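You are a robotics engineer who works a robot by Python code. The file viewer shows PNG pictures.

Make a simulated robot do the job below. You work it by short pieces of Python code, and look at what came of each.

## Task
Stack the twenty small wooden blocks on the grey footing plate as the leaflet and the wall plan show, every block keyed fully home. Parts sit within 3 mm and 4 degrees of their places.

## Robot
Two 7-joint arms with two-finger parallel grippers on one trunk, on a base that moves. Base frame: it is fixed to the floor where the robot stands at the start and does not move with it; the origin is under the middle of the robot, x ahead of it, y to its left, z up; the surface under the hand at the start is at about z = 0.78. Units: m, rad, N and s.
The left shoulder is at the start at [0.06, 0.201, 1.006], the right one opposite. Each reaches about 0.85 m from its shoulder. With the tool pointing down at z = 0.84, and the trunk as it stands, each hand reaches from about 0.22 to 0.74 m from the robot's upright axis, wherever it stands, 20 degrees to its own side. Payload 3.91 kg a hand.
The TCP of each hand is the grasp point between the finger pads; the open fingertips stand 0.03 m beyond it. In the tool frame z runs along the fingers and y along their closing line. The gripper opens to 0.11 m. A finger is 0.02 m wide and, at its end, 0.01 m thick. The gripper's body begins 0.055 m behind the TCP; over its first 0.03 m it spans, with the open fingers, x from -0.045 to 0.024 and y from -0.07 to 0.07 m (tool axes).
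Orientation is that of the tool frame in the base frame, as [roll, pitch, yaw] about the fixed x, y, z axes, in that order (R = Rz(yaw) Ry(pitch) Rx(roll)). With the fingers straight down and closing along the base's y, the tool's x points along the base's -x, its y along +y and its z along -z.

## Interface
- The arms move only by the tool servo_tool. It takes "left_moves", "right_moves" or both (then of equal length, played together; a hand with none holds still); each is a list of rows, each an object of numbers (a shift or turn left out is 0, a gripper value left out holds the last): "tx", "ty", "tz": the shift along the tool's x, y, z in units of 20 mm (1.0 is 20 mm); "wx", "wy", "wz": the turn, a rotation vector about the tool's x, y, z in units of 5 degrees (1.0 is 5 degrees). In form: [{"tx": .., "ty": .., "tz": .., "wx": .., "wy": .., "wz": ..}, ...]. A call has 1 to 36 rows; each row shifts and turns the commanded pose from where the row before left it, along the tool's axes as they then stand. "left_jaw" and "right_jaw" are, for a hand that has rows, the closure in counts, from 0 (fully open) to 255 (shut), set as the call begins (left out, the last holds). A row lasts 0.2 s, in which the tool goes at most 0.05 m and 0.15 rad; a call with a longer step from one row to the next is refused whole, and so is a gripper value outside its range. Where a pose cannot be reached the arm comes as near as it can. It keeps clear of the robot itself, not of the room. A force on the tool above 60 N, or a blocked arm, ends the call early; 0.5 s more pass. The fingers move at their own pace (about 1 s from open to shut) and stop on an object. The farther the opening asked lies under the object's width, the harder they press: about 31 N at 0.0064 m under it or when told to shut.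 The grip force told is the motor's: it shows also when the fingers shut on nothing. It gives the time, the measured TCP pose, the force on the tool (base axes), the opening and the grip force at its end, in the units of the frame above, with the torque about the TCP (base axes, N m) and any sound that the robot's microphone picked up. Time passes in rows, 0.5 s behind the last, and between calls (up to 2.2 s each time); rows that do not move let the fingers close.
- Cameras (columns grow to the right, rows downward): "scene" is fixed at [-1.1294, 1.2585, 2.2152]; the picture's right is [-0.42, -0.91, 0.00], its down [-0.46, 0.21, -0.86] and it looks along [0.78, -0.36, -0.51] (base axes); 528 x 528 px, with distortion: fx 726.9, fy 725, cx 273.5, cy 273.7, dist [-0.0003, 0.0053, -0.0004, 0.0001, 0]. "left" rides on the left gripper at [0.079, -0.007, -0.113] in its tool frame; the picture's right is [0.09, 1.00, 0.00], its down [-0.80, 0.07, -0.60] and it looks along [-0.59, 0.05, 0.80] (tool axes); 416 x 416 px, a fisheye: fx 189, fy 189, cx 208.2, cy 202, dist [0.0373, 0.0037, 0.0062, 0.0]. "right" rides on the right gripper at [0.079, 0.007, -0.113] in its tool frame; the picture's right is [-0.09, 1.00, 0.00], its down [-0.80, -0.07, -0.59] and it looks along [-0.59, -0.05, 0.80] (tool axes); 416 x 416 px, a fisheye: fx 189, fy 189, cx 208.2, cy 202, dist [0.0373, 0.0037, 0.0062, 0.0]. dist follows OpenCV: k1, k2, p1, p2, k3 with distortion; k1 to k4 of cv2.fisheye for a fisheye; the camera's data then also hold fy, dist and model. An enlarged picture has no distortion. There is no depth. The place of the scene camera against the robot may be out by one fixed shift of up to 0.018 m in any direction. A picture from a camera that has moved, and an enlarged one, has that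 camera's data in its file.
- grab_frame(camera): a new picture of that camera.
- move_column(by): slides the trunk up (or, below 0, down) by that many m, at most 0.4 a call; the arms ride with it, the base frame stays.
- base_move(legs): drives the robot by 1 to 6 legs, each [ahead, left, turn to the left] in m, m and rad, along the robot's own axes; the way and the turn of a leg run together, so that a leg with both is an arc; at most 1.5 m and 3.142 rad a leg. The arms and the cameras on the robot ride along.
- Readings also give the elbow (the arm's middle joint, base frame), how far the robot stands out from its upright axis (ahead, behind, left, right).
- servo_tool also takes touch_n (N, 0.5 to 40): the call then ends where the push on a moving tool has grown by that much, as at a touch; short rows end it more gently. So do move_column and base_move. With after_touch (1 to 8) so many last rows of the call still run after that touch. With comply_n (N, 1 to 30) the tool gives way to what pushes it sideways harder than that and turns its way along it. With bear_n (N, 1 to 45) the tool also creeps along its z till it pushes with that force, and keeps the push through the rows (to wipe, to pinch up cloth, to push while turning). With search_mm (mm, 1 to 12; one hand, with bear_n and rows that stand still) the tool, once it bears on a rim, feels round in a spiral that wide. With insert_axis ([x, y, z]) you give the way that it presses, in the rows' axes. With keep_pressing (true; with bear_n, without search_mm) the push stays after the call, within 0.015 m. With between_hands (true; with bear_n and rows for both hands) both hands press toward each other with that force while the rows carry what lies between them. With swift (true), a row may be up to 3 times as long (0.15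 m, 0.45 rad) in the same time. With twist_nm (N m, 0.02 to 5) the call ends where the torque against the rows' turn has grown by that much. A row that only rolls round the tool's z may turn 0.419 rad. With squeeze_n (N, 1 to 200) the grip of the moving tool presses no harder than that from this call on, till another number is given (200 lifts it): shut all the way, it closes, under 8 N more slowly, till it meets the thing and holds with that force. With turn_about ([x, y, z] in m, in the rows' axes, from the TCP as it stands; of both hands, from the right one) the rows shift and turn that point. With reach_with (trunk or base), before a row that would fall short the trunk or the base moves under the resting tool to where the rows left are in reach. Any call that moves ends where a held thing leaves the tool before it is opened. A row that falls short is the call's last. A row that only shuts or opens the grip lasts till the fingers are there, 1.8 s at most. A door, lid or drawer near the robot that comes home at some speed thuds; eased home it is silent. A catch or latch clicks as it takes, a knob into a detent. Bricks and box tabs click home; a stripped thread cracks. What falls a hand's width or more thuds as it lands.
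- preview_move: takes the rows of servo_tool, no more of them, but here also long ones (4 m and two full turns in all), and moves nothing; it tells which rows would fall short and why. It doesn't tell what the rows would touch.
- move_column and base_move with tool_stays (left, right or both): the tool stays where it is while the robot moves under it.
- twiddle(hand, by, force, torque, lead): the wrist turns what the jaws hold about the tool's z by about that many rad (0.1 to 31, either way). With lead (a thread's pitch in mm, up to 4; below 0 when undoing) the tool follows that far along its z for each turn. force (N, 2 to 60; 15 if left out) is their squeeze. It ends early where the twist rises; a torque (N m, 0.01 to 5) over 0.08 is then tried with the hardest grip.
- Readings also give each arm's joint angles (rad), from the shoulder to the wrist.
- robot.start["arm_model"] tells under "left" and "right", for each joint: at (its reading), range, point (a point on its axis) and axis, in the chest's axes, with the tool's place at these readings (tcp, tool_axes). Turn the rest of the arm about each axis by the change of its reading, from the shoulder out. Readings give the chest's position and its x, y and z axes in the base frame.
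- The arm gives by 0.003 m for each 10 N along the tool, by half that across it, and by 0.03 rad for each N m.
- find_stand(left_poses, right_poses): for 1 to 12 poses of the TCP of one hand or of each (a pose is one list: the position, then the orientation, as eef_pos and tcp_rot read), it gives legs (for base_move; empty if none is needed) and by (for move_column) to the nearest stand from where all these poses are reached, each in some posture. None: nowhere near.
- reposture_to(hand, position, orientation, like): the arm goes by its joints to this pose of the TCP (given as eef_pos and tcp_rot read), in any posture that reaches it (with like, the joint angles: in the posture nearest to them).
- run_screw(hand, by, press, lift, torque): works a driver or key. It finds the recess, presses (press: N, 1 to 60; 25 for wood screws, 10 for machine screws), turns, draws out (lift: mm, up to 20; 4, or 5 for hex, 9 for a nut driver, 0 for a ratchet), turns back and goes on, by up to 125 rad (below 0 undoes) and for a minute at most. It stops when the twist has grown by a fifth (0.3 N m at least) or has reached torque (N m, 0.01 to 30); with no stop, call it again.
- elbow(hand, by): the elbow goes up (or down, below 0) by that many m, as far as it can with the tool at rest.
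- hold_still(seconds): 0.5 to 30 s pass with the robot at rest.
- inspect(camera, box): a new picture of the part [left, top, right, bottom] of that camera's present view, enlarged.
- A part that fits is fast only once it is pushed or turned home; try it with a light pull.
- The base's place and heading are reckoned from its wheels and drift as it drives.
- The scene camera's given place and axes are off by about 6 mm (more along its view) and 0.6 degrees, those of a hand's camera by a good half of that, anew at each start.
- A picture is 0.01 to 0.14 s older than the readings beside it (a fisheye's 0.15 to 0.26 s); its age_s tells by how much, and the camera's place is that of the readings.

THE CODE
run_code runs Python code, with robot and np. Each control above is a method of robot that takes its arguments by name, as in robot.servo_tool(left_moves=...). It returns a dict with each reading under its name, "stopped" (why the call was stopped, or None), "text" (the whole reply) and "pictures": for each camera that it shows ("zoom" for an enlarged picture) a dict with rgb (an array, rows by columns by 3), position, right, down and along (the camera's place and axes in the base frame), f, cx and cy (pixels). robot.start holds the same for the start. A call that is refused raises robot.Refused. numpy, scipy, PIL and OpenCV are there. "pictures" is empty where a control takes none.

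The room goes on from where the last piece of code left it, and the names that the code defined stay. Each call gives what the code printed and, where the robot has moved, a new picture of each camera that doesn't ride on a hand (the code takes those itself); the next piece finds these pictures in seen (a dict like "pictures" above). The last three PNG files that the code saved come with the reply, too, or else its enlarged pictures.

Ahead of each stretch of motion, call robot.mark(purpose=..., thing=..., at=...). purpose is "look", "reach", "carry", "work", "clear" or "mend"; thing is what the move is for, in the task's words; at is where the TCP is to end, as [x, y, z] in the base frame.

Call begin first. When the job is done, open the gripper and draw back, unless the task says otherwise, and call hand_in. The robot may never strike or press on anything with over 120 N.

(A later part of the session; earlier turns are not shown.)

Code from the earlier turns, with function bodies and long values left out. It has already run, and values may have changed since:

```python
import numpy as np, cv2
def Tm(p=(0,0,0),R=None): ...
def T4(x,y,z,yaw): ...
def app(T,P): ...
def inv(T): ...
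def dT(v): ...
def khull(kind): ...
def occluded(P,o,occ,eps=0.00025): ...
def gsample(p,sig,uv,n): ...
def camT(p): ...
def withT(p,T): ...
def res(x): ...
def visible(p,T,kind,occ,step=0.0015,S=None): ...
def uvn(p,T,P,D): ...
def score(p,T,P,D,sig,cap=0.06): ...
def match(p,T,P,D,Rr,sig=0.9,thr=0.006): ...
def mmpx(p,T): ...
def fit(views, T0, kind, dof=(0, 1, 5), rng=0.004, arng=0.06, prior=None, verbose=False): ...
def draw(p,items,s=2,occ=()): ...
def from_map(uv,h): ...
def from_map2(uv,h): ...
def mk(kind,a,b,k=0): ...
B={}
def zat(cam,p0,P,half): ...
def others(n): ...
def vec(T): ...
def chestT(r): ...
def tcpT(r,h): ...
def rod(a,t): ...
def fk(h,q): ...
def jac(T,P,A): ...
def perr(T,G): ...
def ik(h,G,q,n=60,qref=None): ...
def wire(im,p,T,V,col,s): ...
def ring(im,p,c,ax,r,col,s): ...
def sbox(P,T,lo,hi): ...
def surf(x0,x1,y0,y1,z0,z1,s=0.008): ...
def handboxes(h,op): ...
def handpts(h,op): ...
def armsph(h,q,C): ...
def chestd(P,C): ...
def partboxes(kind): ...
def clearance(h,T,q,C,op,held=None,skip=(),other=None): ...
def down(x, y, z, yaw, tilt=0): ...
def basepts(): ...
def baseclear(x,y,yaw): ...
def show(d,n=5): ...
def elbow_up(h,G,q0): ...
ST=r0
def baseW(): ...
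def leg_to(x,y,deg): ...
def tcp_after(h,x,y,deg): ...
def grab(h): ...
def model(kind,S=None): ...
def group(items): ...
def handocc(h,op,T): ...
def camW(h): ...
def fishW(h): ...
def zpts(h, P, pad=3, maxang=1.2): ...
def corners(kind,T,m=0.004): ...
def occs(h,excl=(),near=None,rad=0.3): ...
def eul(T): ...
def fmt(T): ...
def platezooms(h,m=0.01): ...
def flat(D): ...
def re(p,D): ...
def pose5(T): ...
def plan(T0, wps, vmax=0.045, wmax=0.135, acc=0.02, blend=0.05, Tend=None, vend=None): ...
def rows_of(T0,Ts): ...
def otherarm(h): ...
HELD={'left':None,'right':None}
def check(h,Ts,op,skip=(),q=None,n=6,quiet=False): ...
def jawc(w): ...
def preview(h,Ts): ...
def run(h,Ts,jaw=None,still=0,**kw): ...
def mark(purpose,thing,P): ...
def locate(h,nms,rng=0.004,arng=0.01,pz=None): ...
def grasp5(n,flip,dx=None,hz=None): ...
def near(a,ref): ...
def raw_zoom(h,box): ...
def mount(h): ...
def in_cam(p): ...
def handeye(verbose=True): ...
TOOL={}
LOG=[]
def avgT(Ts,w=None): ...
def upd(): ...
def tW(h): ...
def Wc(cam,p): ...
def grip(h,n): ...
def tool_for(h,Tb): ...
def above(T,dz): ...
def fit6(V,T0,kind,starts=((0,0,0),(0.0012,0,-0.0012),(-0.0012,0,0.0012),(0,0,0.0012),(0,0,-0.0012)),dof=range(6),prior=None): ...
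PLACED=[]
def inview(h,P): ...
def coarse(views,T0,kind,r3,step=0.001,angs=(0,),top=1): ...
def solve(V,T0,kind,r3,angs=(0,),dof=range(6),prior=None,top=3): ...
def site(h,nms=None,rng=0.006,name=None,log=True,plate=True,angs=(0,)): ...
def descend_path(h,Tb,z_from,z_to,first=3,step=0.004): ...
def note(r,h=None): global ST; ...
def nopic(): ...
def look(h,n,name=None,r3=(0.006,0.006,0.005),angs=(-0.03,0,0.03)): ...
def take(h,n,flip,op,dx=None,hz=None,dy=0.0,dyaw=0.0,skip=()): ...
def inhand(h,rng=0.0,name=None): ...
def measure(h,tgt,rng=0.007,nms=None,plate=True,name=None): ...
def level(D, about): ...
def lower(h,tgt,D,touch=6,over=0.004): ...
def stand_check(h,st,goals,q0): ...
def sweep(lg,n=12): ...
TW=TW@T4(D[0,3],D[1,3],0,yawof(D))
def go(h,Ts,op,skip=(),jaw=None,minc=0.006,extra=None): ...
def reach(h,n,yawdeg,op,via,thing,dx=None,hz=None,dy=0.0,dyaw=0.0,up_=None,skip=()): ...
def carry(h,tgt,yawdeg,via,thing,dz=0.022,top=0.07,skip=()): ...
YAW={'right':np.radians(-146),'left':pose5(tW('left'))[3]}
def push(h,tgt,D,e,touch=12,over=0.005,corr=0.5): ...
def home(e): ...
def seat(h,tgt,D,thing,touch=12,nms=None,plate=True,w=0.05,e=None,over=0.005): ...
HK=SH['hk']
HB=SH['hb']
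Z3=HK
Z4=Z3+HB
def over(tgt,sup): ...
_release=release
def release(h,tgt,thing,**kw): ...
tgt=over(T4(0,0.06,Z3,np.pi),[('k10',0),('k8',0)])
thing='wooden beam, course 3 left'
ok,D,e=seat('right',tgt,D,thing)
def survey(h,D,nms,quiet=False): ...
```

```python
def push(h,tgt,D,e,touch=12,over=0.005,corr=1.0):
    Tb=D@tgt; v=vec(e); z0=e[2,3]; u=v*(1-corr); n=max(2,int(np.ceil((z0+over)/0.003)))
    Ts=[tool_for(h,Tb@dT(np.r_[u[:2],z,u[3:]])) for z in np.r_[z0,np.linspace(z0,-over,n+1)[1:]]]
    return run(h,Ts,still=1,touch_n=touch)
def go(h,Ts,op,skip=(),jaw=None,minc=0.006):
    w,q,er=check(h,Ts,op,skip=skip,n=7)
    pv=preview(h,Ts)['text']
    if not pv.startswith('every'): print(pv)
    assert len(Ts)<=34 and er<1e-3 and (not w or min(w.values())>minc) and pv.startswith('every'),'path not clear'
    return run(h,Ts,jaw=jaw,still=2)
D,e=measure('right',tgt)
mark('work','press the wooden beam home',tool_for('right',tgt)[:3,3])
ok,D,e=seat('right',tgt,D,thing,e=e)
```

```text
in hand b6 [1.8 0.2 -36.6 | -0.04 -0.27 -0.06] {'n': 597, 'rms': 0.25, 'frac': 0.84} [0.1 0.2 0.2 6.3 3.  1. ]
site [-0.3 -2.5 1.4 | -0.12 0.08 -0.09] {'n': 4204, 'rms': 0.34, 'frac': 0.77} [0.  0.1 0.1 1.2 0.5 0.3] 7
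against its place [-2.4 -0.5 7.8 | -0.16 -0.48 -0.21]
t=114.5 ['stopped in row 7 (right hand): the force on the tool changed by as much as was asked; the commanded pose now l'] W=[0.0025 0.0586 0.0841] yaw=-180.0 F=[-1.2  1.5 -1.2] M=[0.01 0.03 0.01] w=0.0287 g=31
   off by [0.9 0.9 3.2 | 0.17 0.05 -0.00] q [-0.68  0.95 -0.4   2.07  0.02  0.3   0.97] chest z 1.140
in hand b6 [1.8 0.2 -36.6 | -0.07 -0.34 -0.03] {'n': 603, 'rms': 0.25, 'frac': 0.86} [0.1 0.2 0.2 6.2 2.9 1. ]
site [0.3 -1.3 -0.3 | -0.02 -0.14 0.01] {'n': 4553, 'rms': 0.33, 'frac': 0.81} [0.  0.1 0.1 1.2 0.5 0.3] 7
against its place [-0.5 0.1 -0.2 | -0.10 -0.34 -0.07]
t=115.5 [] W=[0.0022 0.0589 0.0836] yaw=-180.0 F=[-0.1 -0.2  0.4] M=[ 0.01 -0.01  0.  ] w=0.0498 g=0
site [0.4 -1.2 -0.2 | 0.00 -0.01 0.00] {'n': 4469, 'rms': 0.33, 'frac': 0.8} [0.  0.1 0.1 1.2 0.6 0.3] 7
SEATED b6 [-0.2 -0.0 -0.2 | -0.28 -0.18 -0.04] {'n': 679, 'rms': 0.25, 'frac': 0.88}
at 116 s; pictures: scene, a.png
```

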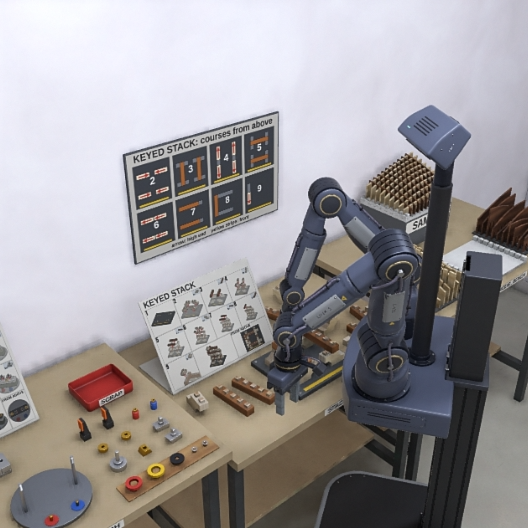

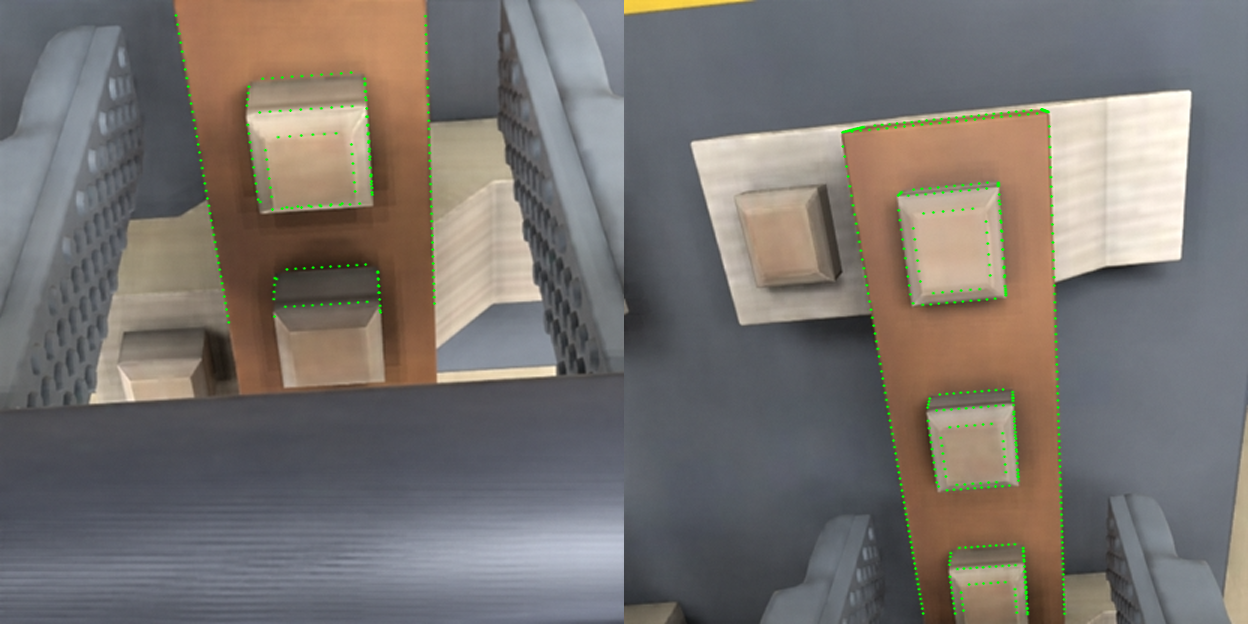

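```python
def cell(n,P):  # which key of block n lies under the point P
    return int(round(app(inv(B[n]['T']),np.asarray(P,float))[0]/0.03))
def place_brk(x,y,z,deg,n):
    T=T4(x,y,z,np.radians(deg)); return over(T,[(n,cell(n,app(T,[c,0,0]))) for c in(0,-0.03)])
print(B['k12']['T'][:3,1])
G=reach('right','k12',-84,0.06,[(None,None,0.2,0.0,0.05),(0.2,-0.15,0.2,0.7,0.08)],'wooden bracket for course 4',hz=0.015,dy=0.009,dyaw=np.radians(-3))
tgt=place_brk(0.06,0.06,Z4,0,'b6'); print(fmt(tgt)); thing='wooden bracket, course 4 back left'
carry('right',tgt,-180,[(0.39,-0.115,0.17,0.0,0.05),(0.16,-0.13,0.21,0.65,0.07)],thing,top=0.05,dz=0.022)
D,e=measure('right',tgt,name='b.png')
```

```text
[-0.9946 -0.1033  0.    ]
check rows=19 ikerr=0.0000 lim=0.56 q=[ 0.36  1.12 -0.12  0.84 -0.25  1.06 -1.34] :: body/wall 12, tip-/b6 15, tip-/k12 19, wrist/board 21, body/board 31, tip-/k10 35, tip-/k8 38
t=120.4 [] W=[ 0.4027 -0.1132  0.0884] yaw=-87.2 F=[-0.7  0.3  0. ] M=[-0.01  0.    0.01] w=0.0596 g=0
   off by [-0.8 -2.8 0.2 | 0.04 0.10 -0.14] q [ 0.36  1.11 -0.11  0.86 -0.26  1.05 -1.34] chest z 1.139
k12 map [412.0 -105.5 -17.8 | 0.00 0.00 95.93] seen [408.6 -104.2 -17.0 | 0.00 0.00 95.87] {'n': 607, 'rms': 0.33, 'frac': 0.71}
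check rows=4 ikerr=0.0000 lim=0.74 q=[ 0.39  1.24 -0.11  0.78 -0.26  0.99 -1.34] :: tip-/k12 6, body/wall 10, tip+/table 15, wrist/board 19, tip-/table 21, fin+/b5 43
t=121.6 [] W=[ 0.4002 -0.1092  0.0281] yaw=-87.3 F=[ 0.   0.  -0.7] M=[0.06 0.01 0.01] w=0.0596 g=0
   off by [-3.3 1.2 0.8 | 0.01 0.11 -0.14] q [ 0.39  1.23 -0.11  0.81 -0.26  0.98 -1.33] chest z 1.139
t=122.8 [] W=[ 0.4001 -0.1096  0.0285] yaw=-87.3 F=[-0.3 -0.1  3.3] M=[ 0.04 -0.02  0.03] w=0.0293 g=31
in hand k12 [-4.4 0.5 -44.9 | -0.35 -1.34 180.00] {'n': 289, 'rms': 0.27, 'frac': 0.87} [0.2 0.5 0.5 9.8 8.7 9.5]
[60.3 59.8 71.7 | 0.00 0.00 0.03]
check rows=19 ikerr=0.0000 lim=0.63 q=[-0.6   0.8  -0.43  1.95 -0.03  0.55  0.88] :: held/b6 12, body/wall 16, wrist/board 27, body/board 28, held/k10 35, held/k9 40, body/leaflet 44
t=127.9 [] W=[0.057  0.0595 0.1371] yaw=-179.7 F=[-0.2 -0.3 -0.8] M=[ 0.    0.   -0.01] w=0.0293 g=31
   off by [-0.0 -0.5 -1.6 | -0.09 -0.28 0.28] q [-0.61  0.81 -0.44  1.96 -0.01  0.54  0.86] chest z 1.141
in hand k12 [-3.9 0.3 -45.8 | -0.09 -0.04 -179.85] {'n': 291, 'rms': 0.23, 'frac': 0.89} [0.1 0.4 0.5 8.2 6.5 8. ]
site [1.1 -3.2 1.3 | -0.03 0.01 0.04] {'n': 7952, 'rms': 0.31, 'frac': 0.83} [0.  0.  0.  0.6 0.4 0.2] 10
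against its place [-1.4 2.7 18.3 | 0.20 1.01 0.40]
at 128 s; pictures: scene, b.png
```

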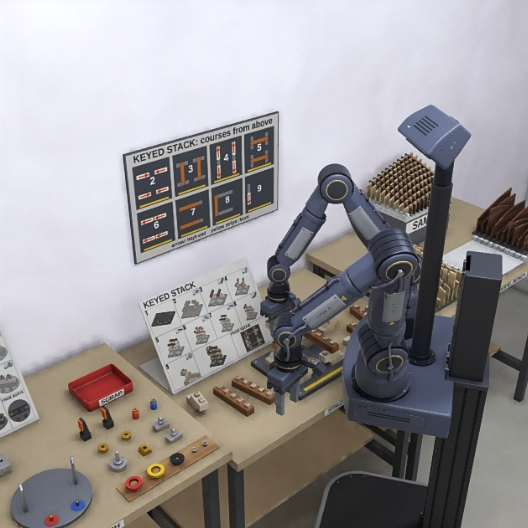

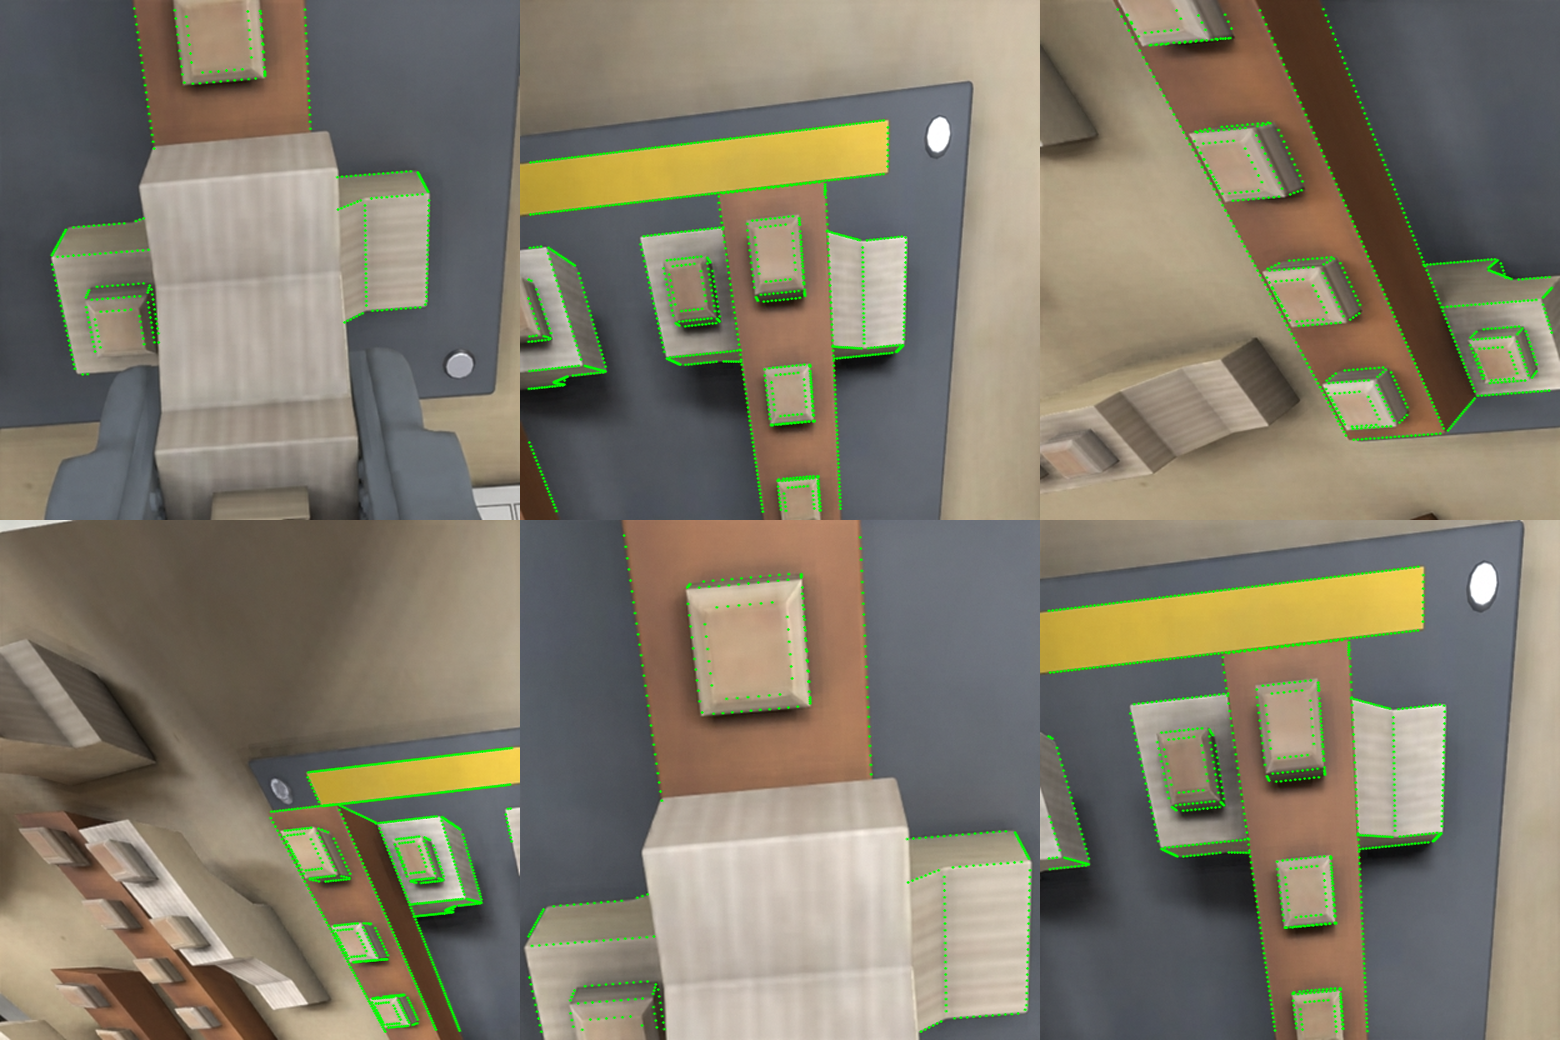

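```python
def hover(h,tgt,D,z=0.013,nms=None,plate=True):
    T0=tW(h); T1=tool_for(h,D@tgt@Tm((0,0,z))); v=vec(inv(T0)@T1)
    run(h,[T0@dT(v*0.6),T1],still=2); return measure(h,tgt,rng=0.005,nms=nms,plate=plate)
D,e=hover('right',tgt,D)
ok,D,e=seat('right',tgt,D,thing,e=e,touch=10)
```

```text
t=128.8 [] W=[0.0577 0.057  0.1317] yaw=179.9 F=[ 1.2 -0.3 -0.6] M=[ 0.01 -0.01 -0.01] w=0.0293 g=31
   off by [0.2 -0.0 -0.0 | 0.20 -0.10 0.01] q [-0.61  0.82 -0.45  1.97 -0.02  0.5   0.87] chest z 1.141
in hand k12 [-3.9 0.2 -45.7 | -0.00 -0.02 -179.78] {'n': 289, 'rms': 0.24, 'frac': 0.91} [0.1 0.4 0.5 8.5 6.9 8. ]
site [0.8 -2.7 1.1 | 0.01 -0.14 -0.02] {'n': 7970, 'rms': 0.3, 'frac': 0.84} [0.  0.  0.  0.6 0.3 0.2] 10
against its place [0.7 -0.1 13.1 | 0.24 0.07 0.14]
t=131.1 ['stopped in row 9 (right hand): the force on the tool changed by as much as was asked; the commanded pose now l'] W=[0.0578 0.0577 0.1185] yaw=180.0 F=[ 0.9 -0.5  1.9] M=[ 0.01 -0.08 -0.02] w=0.0293 g=31
   off by [0.8 0.4 4.8 | 0.25 0.07 0.19] q [-0.6   0.85 -0.44  1.97 -0.01  0.46  0.87] chest z 1.141
in hand k12 [-3.9 0.2 -45.5 | -0.04 -0.27 -179.84] {'n': 285, 'rms': 0.28, 'frac': 0.88} [0.2 0.4 0.6 8.8 7.6 8.5]
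site [1.0 -2.0 0.3 | 0.03 -0.09 -0.01] {'n': 7885, 'rms': 0.32, 'frac': 0.83} [0.  0.  0.  0.6 0.3 0.2] 10
against its place [0.6 -0.1 0.8 | 0.20 -0.23 0.11]
t=131.8 [] W=[0.0567 0.0583 0.1181] yaw=179.9 F=[ 0.4 -1.2  1.6] M=[ 0.01 -0.03  0.02] w=0.0503 g=0
site [-0.1 -1.6 0.5 | 0.02 0.05 -0.08] {'n': 7971, 'rms': 0.31, 'frac': 0.83} [0.  0.  0.  0.6 0.3 0.2] 10
SEATED k12 [0.4 -0.1 0.5 | 0.19 -0.30 0.19] {'n': 339, 'rms': 0.27, 'frac': 0.89}
at 132 s; pictures: scene, a.png
```

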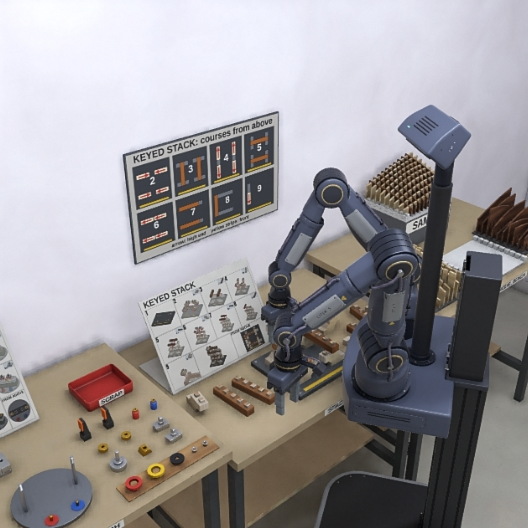

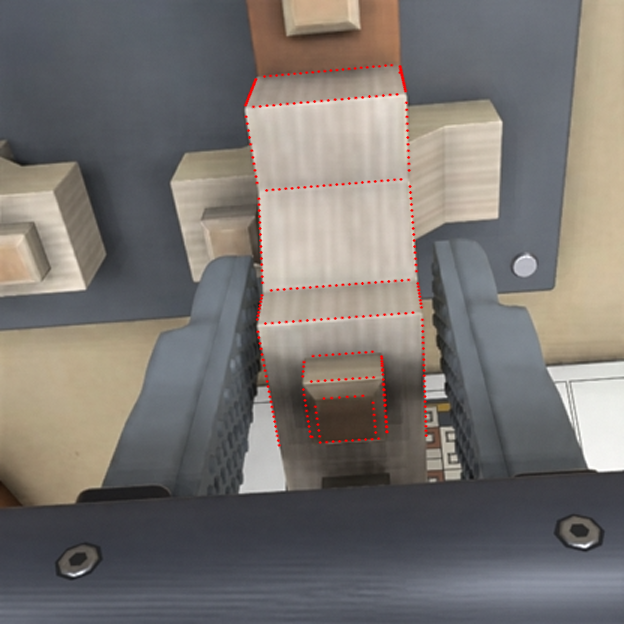

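```python
def home(e): return e[2,3]<0.0013 and np.abs(e[:2,3]).max()<0.0016 and np.abs(eul(e)).max()<1.5
def put(h,tgt,thing,touch=10,nms=None,plate=True,over=0.005,w=0.05):
    D,e=measure(h,tgt,nms=nms,plate=plate)
    assert np.abs(e[:2,3]).max()<0.008 and 0.012<e[2,3]<0.032
    if np.abs(e[:2,3]).max()>0.001 or e[2,3]>0.02: D,e=hover(h,tgt,D,nms=nms,plate=plate)
    assert np.abs(e[:2,3]).max()<0.002
    return seat(h,tgt,D,thing,e=e,touch=touch,nms=nms,plate=plate,over=over,w=w)
G=reach('right','k9',-176,0.05,[(None,None,0.225,0.0,0.045),(0.17,-0.13,0.21,0.6,0.08)],'wooden bracket for course 4',hz=0.018)
tgt=place_brk(0.06,-0.06,Z4,0,'b7'); print(fmt(tgt)); thing='wooden bracket, course 4 back right'
carry('right',tgt,-180,[(None,None,0.17,0.0,0.06),(0.17,-0.13,0.2,0.6,0.07)],thing,top=0.05,dz=0.022)
ok,D,e=put('right',tgt,thing)
```

```text
check rows=15 ikerr=0.0000 lim=0.66 q=[ 0.29  0.87 -0.44  1.4   0.05  0.73 -0.08] :: tip-/k12 10, tip+/k9 21, tip-/b6 21, tip-/k9 28, tip-/k10 42, tip+/k12 45, tip-/k11 58
t=136.1 [] W=[ 0.3169 -0.2062  0.0882] yaw=-175.7 F=[-0.2 -1.   0.2] M=[-0.01  0.01  0.01] w=0.0503 g=0
   off by [1.7 -1.9 -0.1 | 0.46 0.01 0.02] q [ 0.31  0.86 -0.42  1.41  0.04  0.73 -0.09] chest z 1.141
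k9 map [319.1 -204.0 -17.8 | 0.00 0.00 4.26] seen [320.3 -204.1 -16.7 | 0.00 0.00 4.58] {'n': 518, 'rms': 0.23, 'frac': 0.88}
check rows=4 ikerr=0.0000 lim=1.07 q=[ 0.35  0.99 -0.4   1.36  0.06  0.64 -0.09] :: tip+/k9 10, tip+/table 18, tip-/table 24, fin+/b5 47, tip+/b5 51
t=137.2 [] W=[ 0.3161 -0.2049  0.031 ] yaw=-175.3 F=[-0.3  0.4 -0.2] M=[ 0.03 -0.02 -0.02] w=0.0503 g=0
   off by [0.9 -0.6 0.7 | -0.30 0.08 0.13] q [ 0.35  0.99 -0.4   1.36  0.05  0.64 -0.09] chest z 1.141
t=138.1 [] W=[ 0.316  -0.2045  0.0311] yaw=-175.3 F=[ 0.8 -0.4  1.4] M=[ 0.02 -0.03  0.02] w=0.0290 g=31
in hand k9 [-4.3 0.2 -48.1 | 0.16 -0.10 -179.95] {'n': 288, 'rms': 0.29, 'frac': 0.88} [0.2 0.5 0.5 9.6 7.  8.7]
[60.2 -59.6 71.9 | 0.00 0.00 0.12]
check rows=13 ikerr=0.0000 lim=0.41 q=[-0.49  0.6  -0.56  2.25 -0.12  0.38  0.71] :: held/b7 12, held/k11 36
t=141.4 [] W=[ 0.0549 -0.0582  0.1422] yaw=-179.9 F=[-0.4 -1.3 -0.4] M=[-0.    0.03 -0.02] w=0.0290 g=31
   off by [-1.0 1.1 0.3 | 0.13 -0.07 0.02] q [-0.5   0.61 -0.56  2.25 -0.11  0.37  0.7 ] chest z 1.142
in hand k9 [-4.4 0.3 -47.8 | 0.03 -0.29 -179.99] {'n': 286, 'rms': 0.25, 'frac': 0.89} [0.1 0.4 0.5 8.6 6.4 8. ]
site [0.1 -1.5 1.6 | 0.14 0.10 0.08] {'n': 9521, 'rms': 0.31, 'frac': 0.85} [0.  0.  0.  0.6 0.3 0.2] 11
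against its place [-1.2 2.8 21.1 | -0.14 -0.36 -0.10]
t=142.2 [] W=[ 0.0569 -0.0623  0.1335] yaw=-179.9 F=[ 0.2 -0.3  0.1] M=[-0.01  0.01 -0.02] w=0.0290 g=31
   off by [0.5 -1.2 -0.6 | 0.03 0.07 -0.06] q [-0.46  0.62 -0.55  2.25 -0.11  0.35  0.67] chest z 1.142
in hand k9 [-4.5 0.3 -48.1 | -0.02 -0.25 179.96] {'n': 283, 'rms': 0.21, 'frac': 0.87} [0.1 0.4 0.5 8.2 6.2 8. ]
site [0.5 -2.0 0.6 | 0.12 0.08 0.04] {'n': 9366, 'rms': 0.32, 'frac': 0.83} [0.  0.  0.  0.6 0.3 0.2] 11
against its place [0.1 -0.7 13.2 | 0.00 0.14 -0.06]
t=144.5 ['stopped in row 9 (right hand): the force on the tool changed by as much as was asked; the commanded pose now l'] W=[ 0.0562 -0.0608  0.1204] yaw=-179.9 F=[ 1.2 -0.3 -0.6] M=[ 0.01 -0.01  0.  ] w=0.0290 g=31
   off by [-0.4 0.8 5.1 | -0.04 0.06 -0.09] q [-0.43  0.67 -0.52  2.25 -0.1   0.3   0.67] chest z 1.142
in hand k9 [-4.5 0.3 -47.9 | -0.06 -0.41 179.94] {'n': 287, 'rms': 0.22, 'frac': 0.86} [0.2 0.4 0.5 8.4 6.9 8.2]
site [0.0 -1.9 -0.1 | -0.09 0.05 -0.05] {'n': 8586, 'rms': 0.35, 'frac': 0.81} [0.  0.  0.  0.6 0.4 0.2] 11
against its place [0.2 0.5 0.6 | 0.13 -0.07 -0.03]
t=145.9 [] W=[ 0.0568 -0.0617  0.1205] yaw=-179.9 F=[-0.7  0.7  0.2] M=[ 0.03 -0.03  0.  ] w=0.0501 g=0
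site [0.8 -2.9 0.8 | 0.00 -0.02 0.00] {'n': 8655, 'rms': 0.31, 'frac': 0.84} [0.  0.  0.  0.6 0.3 0.2] 11
SEATED k9 [-0.1 0.6 0.1 | 0.11 -0.11 0.18] {'n': 342, 'rms': 0.23, 'frac': 0.88}
at 146 s; pictures: scene, a.png
```

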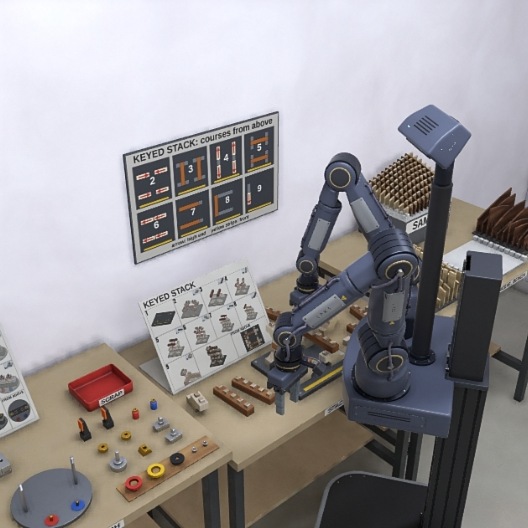

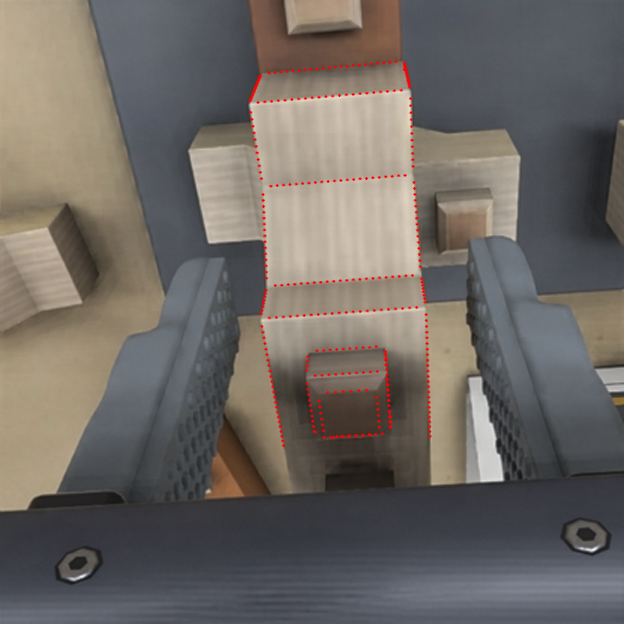

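```python
def stand_check(h,st,goals,q0,T0yaw):
    C=T4(st[0],st[1],1.14-0.7965,np.radians(st[2])); q=np.array(q0); T=C@fk(h,q)[0]; last=T0yaw+np.radians(st[2])-baseW()[2]
    for g in goals:
        g=np.array(g,float); p=pose5(T); g5=np.r_[g[:3],p[3]+np.radians(g[3])-last,0]; last=np.radians(g[3]); emax=0; zt=max(p[2],g[2])+0.07; q4=0
        for Tt in plan(T,[(p[0],p[1],zt,p[3],0),(g5[0],g5[1],zt,g5[3],0),g5]): q,e=ik(h,inv(C)@Tt,q); emax=max(emax,e); q4=max(q4,q[3])
        T=Tt; print('  ',g,round(emax,4),round(q4,2),q.round(2),show({k:v for k,v in clearance(h,T,q,C,0.05,skip=('table','plate')).items() if not(k[0][:3] in('tip','fin') and k[1] in B)},3))
for st in [(-0.45,-0.06,8)]:
    print(st)
    stand_check('right',st,[(0.093,-0.2,0.03,-83),(-0.056,0.06,0.12,-180),(-0.136,-0.235,0.038,-86),(-0.056,-0.06,0.12,-180),(0.24,-0.119,0.017,-165),(0.06,0,0.155,-90),(-0.029,-0.256,0.017,-181),(-0.06,0,0.155,-90),
     (0.22,-0.379,0.03,-169),(0.06,0.056,0.19,-270),(0.042,-0.392,0.035,-182),(0.06,-0.034,0.19,-270),(-0.04,-0.192,0.03,-177),(-0.06,0.056,0.19,-270),(-0.108,-0.349,0.03,-237),(-0.06,-0.034,0.19,-270),(0.04,-0.335,0.017,-190),(0.06,0.03,0.227,-90)],ST['right_joint angles'],YAW['right'])
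    yl=pose5(tW('left'))[3]; yl=near(yl,np.pi); print(np.degrees(yl))
    stand_check('left',st,[(0.006,0.211,0.017,191),(-0.06,0.03,0.227,90),(0.011,0.285,0.017,184),(0,0.09,0.25,180),(0.068,0.378,0.03,170),(-0.026,0.09,0.29,180)],ST['left_joint angles'],yl)
```

```text
(-0.45, -0.06, 8)
   [  0.093  -0.2     0.03  -83.   ] 0.0 2.25 [ 0.06  1.06 -0.06  1.52 -0.54  0.6  -1.2 ] 
   [  -0.056    0.06     0.12  -180.   ] 0.0 1.71 [-0.84  1.07 -0.31  1.66 -0.    0.65  0.79] 
   [ -0.136  -0.235   0.038 -86.   ] 0.0 2.43 [-0.35  1.   -0.6   2.36 -0.87 -0.19 -0.64] 
   [  -0.056   -0.06     0.12  -180.   ] 0.0 2.43 [-0.58  0.86 -0.25  1.96 -0.28  0.5   0.79] 
   [   0.24    -0.119    0.017 -165.   ] 0.0 1.96 [-0.03  1.55 -0.11  0.49 -0.27  1.13  0.02] body/leaflet 39, cam/k9 56
   [  0.06    0.      0.155 -90.   ] 0.0 1.42 [-0.32  1.    0.1   1.42 -0.52  0.93 -0.69] 
   [  -0.029   -0.256    0.017 -181.   ] 0.0 2.06 [-0.03  0.96 -0.35  1.98 -0.35  0.18  0.32] 
   [ -0.06    0.      0.155 -90.   ] 0.0 2.06 [-0.47  0.85  0.09  1.84 -0.57  0.73 -0.42] 
   [   0.22    -0.379    0.03  -169.   ] 0.0 1.83 [ 0.33  1.28 -0.18  0.73 -0.18  1.02 -0.34] fin-/rbench 29, body/fins 37
   [   0.06     0.056    0.19  -270.   ] 0.0 1.29 [-0.76  1.1  -0.49  1.25  0.15  1.02  2.11] 
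   [   0.042   -0.392    0.035 -182.   ] 0.0 1.7 [ 0.3   0.89 -0.31  1.65 -0.16  0.47 -0.18] fin-/rbench 17, body/fins 27
   [   0.06    -0.034    0.19  -270.   ] 0.0 1.7 [-0.68  0.95 -0.53  1.48  0.11  0.9   1.96] 
   [  -0.04    -0.192    0.03  -177.   ] 0.0 2.08 [-0.22  0.98 -0.34  2.02 -0.36  0.19  0.46] 
   [  -0.06     0.056    0.19  -270.   ] 0.0 2.08 [-0.98  0.94 -0.47  1.67  0.13  0.81  2.26] 
   [  -0.108   -0.349    0.03  -237.   ] 0.0 2.28 [ 0.21  0.8  -0.44  2.2   0.09  0.01  0.54] body/rbench 54, body/k5 58, body/fins 58
   [  -0.06    -0.034    0.19  -270.   ] 0.0 2.27 [-1.04  0.86 -0.72  1.9   0.32  0.73  1.92] 
   [   0.04    -0.335    0.017 -190.   ] 0.0 1.9 [ 0.11  0.98 -0.43  1.7   0.06  0.39 -0.08] body/k7 49
   [  0.06    0.03    0.227 -90.   ] 0.0 1.77 [-0.53  0.94 -0.1   1.3  -0.26  1.08 -0.82] 
192.13475806612178
   [  0.006   0.211   0.017 191.   ] 0.0 2.27 [ 0.14  1.06  0.04  1.62 -0.78  0.56  0.63] 
   [-0.06   0.03   0.227 90.   ] 0.0 1.86 [-0.05  0.72  0.6   1.86 -0.8   1.05 -0.59] 
   [  0.011   0.285   0.017 184.   ] 0.0 1.85 [ 0.31  1.04  0.09  1.53 -0.76  0.62  0.3 ] body/k1 39
   [  0.     0.09   0.25 180.  ] 0.0 1.66 [-0.11  0.66  0.33  1.66 -0.6   1.08  0.6 ] 
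   [  0.068   0.378   0.03  170.   ] 0.0 1.65 [ 0.46  1.13  0.21  1.12 -0.69  0.89 -0.25] body/lbench 14
   [ -0.026   0.09    0.29  180.   ] 0.0 1.72 [-0.11  0.54  0.38  1.72 -0.56  1.15  0.61]
at 146 s; pictures: none, as the robot has not moved
```

```python
p0=pose5(tW('right')); Ts=plan(tW('right'),[(p0[0],p0[1],0.205,p0[3],0,0.035),(0.10,-0.09,0.24,p0[3]+0.35,0)])
mark('clear',thing,Ts[-1][:3,3]); check('right',Ts,0.05); run('right',Ts); YAW['right']+=0.35
b_=baseW(); lg=leg_to(-0.44,-0.05,12); print(lg); bc,w=sweep(lg)
assert min(bc.values())>0.012 and min(w.values())>0.02
robot.mark(purpose='reach',thing='wooden blocks on the right',at=tcp_after('right',-0.44,-0.05,12))
r=note(robot.base_move(legs=[lg]),'right'); STAND=4; print(baseW()); YAW['right']+=baseW()[2]-b_[2]
D=site('right',rng=0.014,angs=(-0.02,-0.01,0,0.01,0.02),name='b.png')
```

```text
check rows=7 ikerr=0.0000 lim=0.41 q=[-0.51  0.29 -0.62  2.11 -0.26  0.78  0.32] :: tip-/k9 10, tip-/b7 22, tip+/k11 44, tip+/k9 44, tip+/k10 59
t=147.8 [] W=[ 0.0994 -0.0932  0.2405] yaw=-160.0 F=[-0.7  0.3  0.6] M=[-0.03  0.02  0.03] w=0.0501 g=0
   off by [-0.6 -3.2 0.5 | 0.04 -0.13 -0.15] q [-0.51  0.27 -0.62  2.12 -0.27  0.78  0.33] chest z 1.142
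[-0.0805650829762704, 0.06375208285593024, -0.371423705954479]
{'shelf': 0.029, 'legR': 0.109, 'legL': 0.189} chest/k3 50, chest/k2 56, chest/b7 67, chest/k13 73, chest/b3 85, chest/k4 96
t=149.4 [] W=[-0.0291 -0.2229  0.2395] yaw=178.9 F=[-0.1  0.7 -0.2] M=[0.02 0.03 0.01] w=0.0501 g=0
[-0.4356 -0.0514  0.2099]
site [3.8 -3.2 -1.1 | 0.03 0.28 -0.00] {'n': 16541, 'rms': 0.29, 'frac': 0.85} [0.  0.  0.  0.3 0.3 0.2] 12
at 149 s; pictures: scene, b.png
```

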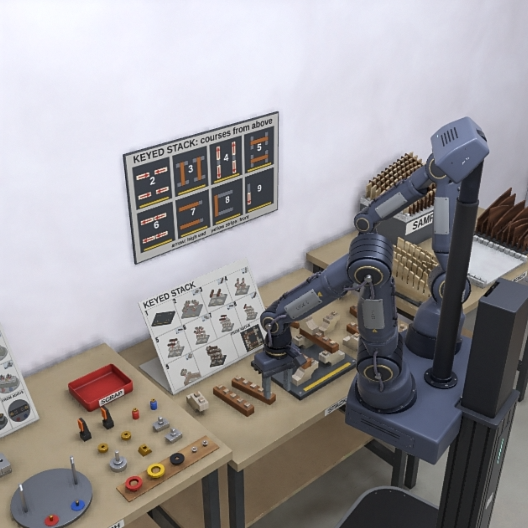

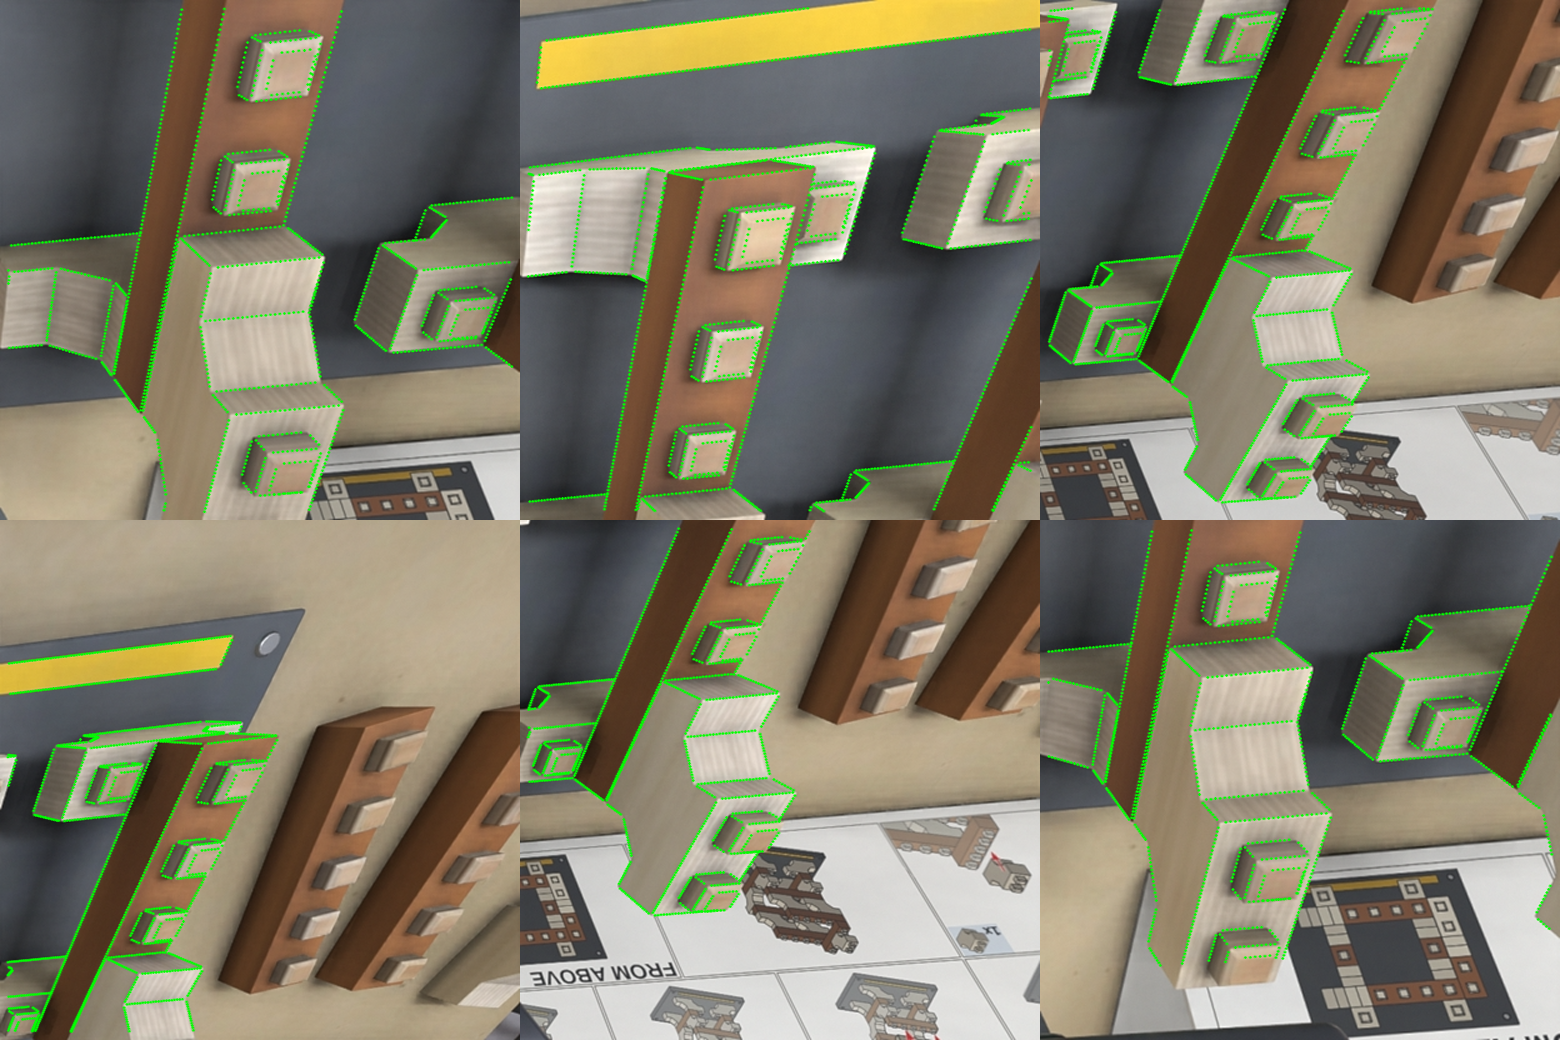

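```python
o=survey('right',D,PLACED)
TW=TW@T4(0.0035,-0.0035,0.0003,0); upd()
G=reach('right','k7',-83,0.05,[],'wooden bracket for course 4',hz=0.018)
tgt=place_brk(-0.06,0.06,Z4,180,'b6'); print(fmt(tgt)); thing='wooden bracket, course 4 front left'
carry('right',tgt,-180,[(None,None,0.16,0.0,0.06),(-0.04,-0.13,0.205,0.55,0.07)],thing,top=0.055,dz=0.021)
ok,D,e=put('right',tgt,thing)
```

```text
k11 [0.1 -0.2 0.5 | -0.45 -0.06 0.21] {'n': 307, 'rms': 0.13, 'frac': 1.12} [0.3 0.4 0.8 7.9 6.3 6.2]
k13 [-0.1 -0.2 0.6 | -0.13 -0.49 0.20] {'n': 492, 'rms': 0.15, 'frac': 1.0} [0.3 0.1 0.6 3.4 7.8 2.4]
k10 [0.9 -0.3 1.8 | 0.38 0.16 0.18] {'n': 349, 'rms': 0.21, 'frac': 1.11} [1.3 0.8 1.8 7.7 6.7 7.6]
k8 [0.7 0.1 0.1 | 0.01 -0.36 -0.07] {'n': 421, 'rms': 0.21, 'frac': 0.92} [1.5 0.3 1.8 6.6 7.3 4.4]
b7 [0.0 -0.1 0.6 | 0.24 0.02 0.11] {'n': 1055, 'rms': 0.23, 'frac': 0.84} [0.1 0.2 0.4 3.8 3.4 1.9]
b6 [-0.4 -0.3 -0.2 | -0.25 0.12 -0.05] {'n': 1108, 'rms': 0.21, 'frac': 0.93} [0.2 0.4 0.5 4.3 4.1 3.8]
k12 [0.3 -0.5 0.6 | 0.02 -0.04 0.17] {'n': 608, 'rms': 0.2, 'frac': 1.03} [0.4 0.5 0.5 5.  5.2 5.5]
k9 [-0.2 0.2 0.8 | -0.02 -0.29 -0.08] {'n': 571, 'rms': 0.21, 'frac': 1.05} [0.3 0.3 0.5 3.4 5.5 3.7]
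check rows=16 ikerr=0.0000 lim=0.55 q=[ 0.05  0.85 -0.15  1.68 -0.42  0.61 -1.28] :: tip+/k7 21, tip-/k7 28, tip+/b3 53
t=153.0 [] W=[ 0.0902 -0.1992  0.0895] yaw=-83.6 F=[-0.4  0.1 -0.9] M=[0.   0.   0.02] w=0.0501 g=0
   off by [-2.3 0.2 1.3 | 0.00 0.18 -0.25] q [ 0.07  0.84 -0.13  1.69 -0.44  0.61 -1.26] chest z 1.140
k7 map [93.0 -203.4 -17.8 | 0.00 0.00 -83.37] seen [88.1 -200.1 -17.2 | 0.00 0.00 -83.31] {'n': 453, 'rms': 0.25, 'frac': 0.85}
check rows=4 ikerr=0.0000 lim=0.99 q=[ 0.1   0.99 -0.15  1.63 -0.47  0.5  -1.25] :: tip+/k7 9, tip-/k7 10, tip+/table 18, tip-/table 24, tip+/b3 32, tip-/plate 51
t=154.3 [] W=[ 0.0874 -0.1964  0.0297] yaw=-83.1 F=[-0.1  0.1 -0.5] M=[ 0.01 -0.03  0.01] w=0.0501 g=0
   off by [-5.1 3.0 -0.5 | -0.10 -0.32 0.21] q [ 0.09  0.99 -0.16  1.66 -0.48  0.48 -1.23] chest z 1.140
t=155.3 [] W=[ 0.0876 -0.1961  0.0301] yaw=-83.1 F=[ 0.4 -0.1  2.3] M=[ 0.06  0.   -0.02] w=0.0290 g=31
in hand k7 [3.6 -0.0 -48.1 | -0.19 0.12 0.16] {'n': 372, 'rms': 0.24, 'frac': 0.88} [0.2 0.3 0.2 6.1 2.9 2.6]
[-59.7 59.8 71.7 | 0.00 0.00 -179.97]
check rows=19 ikerr=0.0000 lim=0.58 q=[-0.86  0.97 -0.39  1.78  0.05  0.64  0.77] :: held/b6 11, held/plate 19, held/k12 31, held/b3 33, held/k8 34, held/k9 49, held/k11 52
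t=160.2 [] W=[-0.0562  0.0609  0.1414] yaw=180.0 F=[ 0.4  0.4 -0.3] M=[-0.01  0.   -0.02] w=0.0290 g=31
   off by [-0.3 1.0 0.6 | 0.12 0.06 0.12] q [-0.87  0.97 -0.41  1.79  0.08  0.64  0.74] chest z 1.141
in hand k7 [3.7 0.4 -48.1 | 0.13 0.01 0.07] {'n': 377, 'rms': 0.28, 'frac': 0.87} [0.2 0.3 0.2 5.6 3.1 2.6]
site [-3.2 1.1 0.7 | 0.11 -0.02 -0.06] {'n': 3668, 'rms': 0.3, 'frac': 0.84} [0.  0.1 0.1 1.1 0.6 0.4] 6
against its place [-2.8 0.2 20.9 | 0.31 -0.20 0.09]
t=161.1 [] W=[-0.0582  0.061   0.1336] yaw=-179.9 F=[-1.   0.1 -0.7] M=[-0.02  0.02 -0.01] w=0.0290 g=31
   off by [1.0 0.1 0.1 | -0.04 -0.06 0.15] q [-0.87  0.98 -0.4   1.8   0.08  0.6   0.74] chest z 1.141
in hand k7 [3.7 0.3 -48.1 | 0.11 -0.04 0.01] {'n': 374, 'rms': 0.26, 'frac': 0.86} [0.2 0.3 0.2 5.9 2.8 2.7]
site [-3.1 2.1 0.6 | 0.01 0.07 -0.01] {'n': 3594, 'rms': 0.32, 'frac': 0.84} [0.  0.1 0.1 1.  0.6 0.4] 6
against its place [-0.8 1.1 13.1 | -0.08 0.10 0.04]
t=163.5 ['stopped in row 9 (right hand): the force on the tool changed by as much as was asked; the commanded pose now l'] W=[-0.0593  0.0616  0.1211] yaw=-179.9 F=[-0.4  0.3 -0.6] M=[ 0.02 -0.03  0.  ] w=0.0290 g=31
   off by [-0.3 -0.5 5.6 | 0.10 -0.10 0.09] q [-0.86  1.01 -0.39  1.8   0.09  0.57  0.74] chest z 1.140
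in hand k7 [3.7 0.4 -48.1 | 0.21 0.02 0.01] {'n': 376, 'rms': 0.28, 'frac': 0.87} [0.2 0.3 0.2 5.8 3.1 2.7]
site [-3.2 1.4 1.0 | 0.12 0.02 0.07] {'n': 3040, 'rms': 0.34, 'frac': 0.84} [0.  0.1 0.1 1.3 0.8 0.4] 5
against its place [0.0 -0.3 0.1 | 0.11 0.12 0.01]
t=164.6 [] W=[-0.0595  0.061   0.1212] yaw=-179.9 F=[-0.7  0.1 -0.3] M=[ 0.04 -0.03  0.  ] w=0.0501 g=0
site [-3.2 1.3 1.5 | 0.08 0.10 0.03] {'n': 3011, 'rms': 0.31, 'frac': 0.84} [0.  0.1 0.1 1.1 0.7 0.4] 6
SEATED k7 [0.4 -0.1 0.2 | 0.07 -0.00 0.08] {'n': 420, 'rms': 0.26, 'frac': 0.85}
at 165 s; pictures: scene, a.png
```

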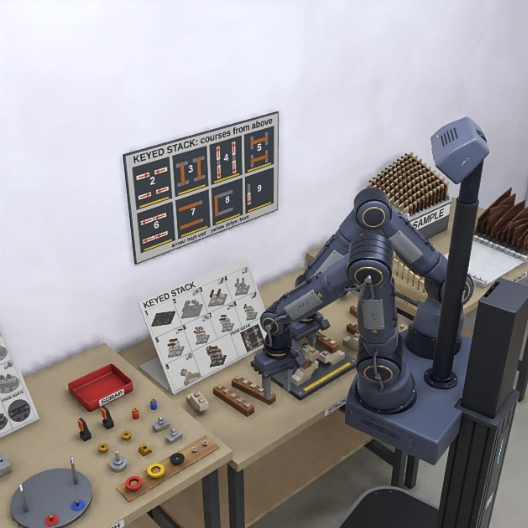

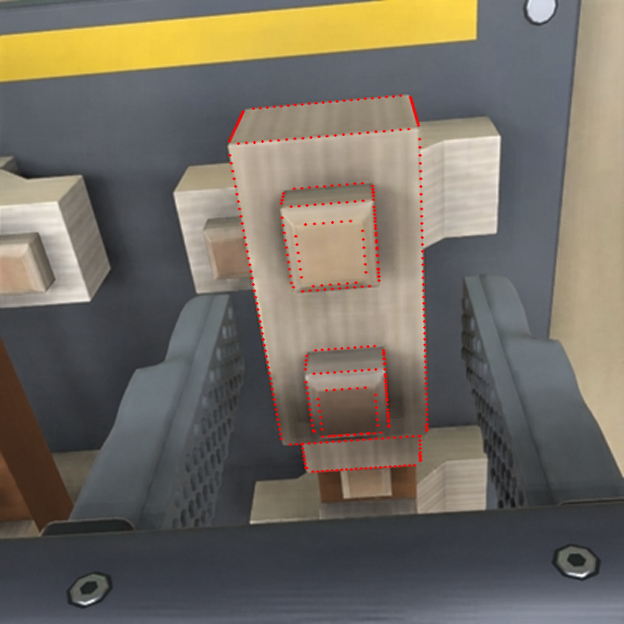

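```python
Tk=tW('right'); TW=TW@T4(-0.0035,0.002,0.0006,0); TOOL['right']=TW@Tk
G=reach('right','k3',-86,0.047,[(None,None,0.225,0.0,0.045),(-0.11,-0.16,0.21,0.65,0.07)],'wooden bracket for course 4',hz=0.025)
tgt=place_brk(-0.06,-0.06,Z4,180,'b7'); print(fmt(tgt)); thing='wooden bracket, course 4 front right'
carry('right',tgt,-180,[(None,None,0.17,0.0,0.06),(-0.1,-0.16,0.205,0.55,0.06)],thing,top=0.05,dz=0.02)
ok,D,e=put('right',tgt,thing)
```

```text
check rows=18 ikerr=0.0000 lim=0.14 q=[-0.28  0.71 -0.62  2.5  -0.76 -0.07 -0.87] :: tip-/k7 10, tip+/k3 20, tip-/b6 23, tip-/k2 27, tip-/k3 28, tip-/b3 42, tip-/k8 45
t=169.3 [] W=[-0.1358 -0.2355  0.0885] yaw=-85.6 F=[ 1.2 -0.4  0.3] M=[-0.05 -0.02 -0.02] w=0.0468 g=0
   off by [0.1 -0.1 0.2 | -0.10 0.08 0.15] q [-0.28  0.72 -0.62  2.5  -0.79 -0.07 -0.84] chest z 1.141
k3 map [-135.6 -239.4 -17.8 | 0.00 0.00 -85.76] seen [-137.3 -236.7 -18.8 | 0.00 0.00 -85.73] {'n': 454, 'rms': 0.28, 'frac': 0.8}
check rows=4 ikerr=0.0000 lim=0.17 q=[-0.27  1.02 -0.67  2.44 -0.71 -0.32 -0.85] :: tip-/b3 -2, tip+/k3 8, fin-/k2 16, tip-/k2 20, tip+/table 25, tip-/table 31
Traceback (most recent call last):
  File "code66", line 3, in <module>
    G=reach('right','k3',-86,0.047,[(None,None,0.225,0.0,0.045),(-0.11,-0.16,0.21,0.65,0.07)],'wooden bracket for course 4',hz=0.025)
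  File "code51", line 19, in reach
    return take(h,n,flip,op,dx=dx,hz=hz,dy=dy,dyaw=dyaw,skip=skip)
  File "code42", line 18, in take
    assert min(v for k,v in w.items() if k[1]!='table')>0.0015 and e<1e-3,'too close'
           ^^^^^^^^^^^^^^^^^^^^^^^^^^^^^^^^^^^^^^^^^^^^^^^^^^^^^^^^^^^^^^
AssertionError: too close
at 169 s; pictures: scene, 791_zoom.png
```

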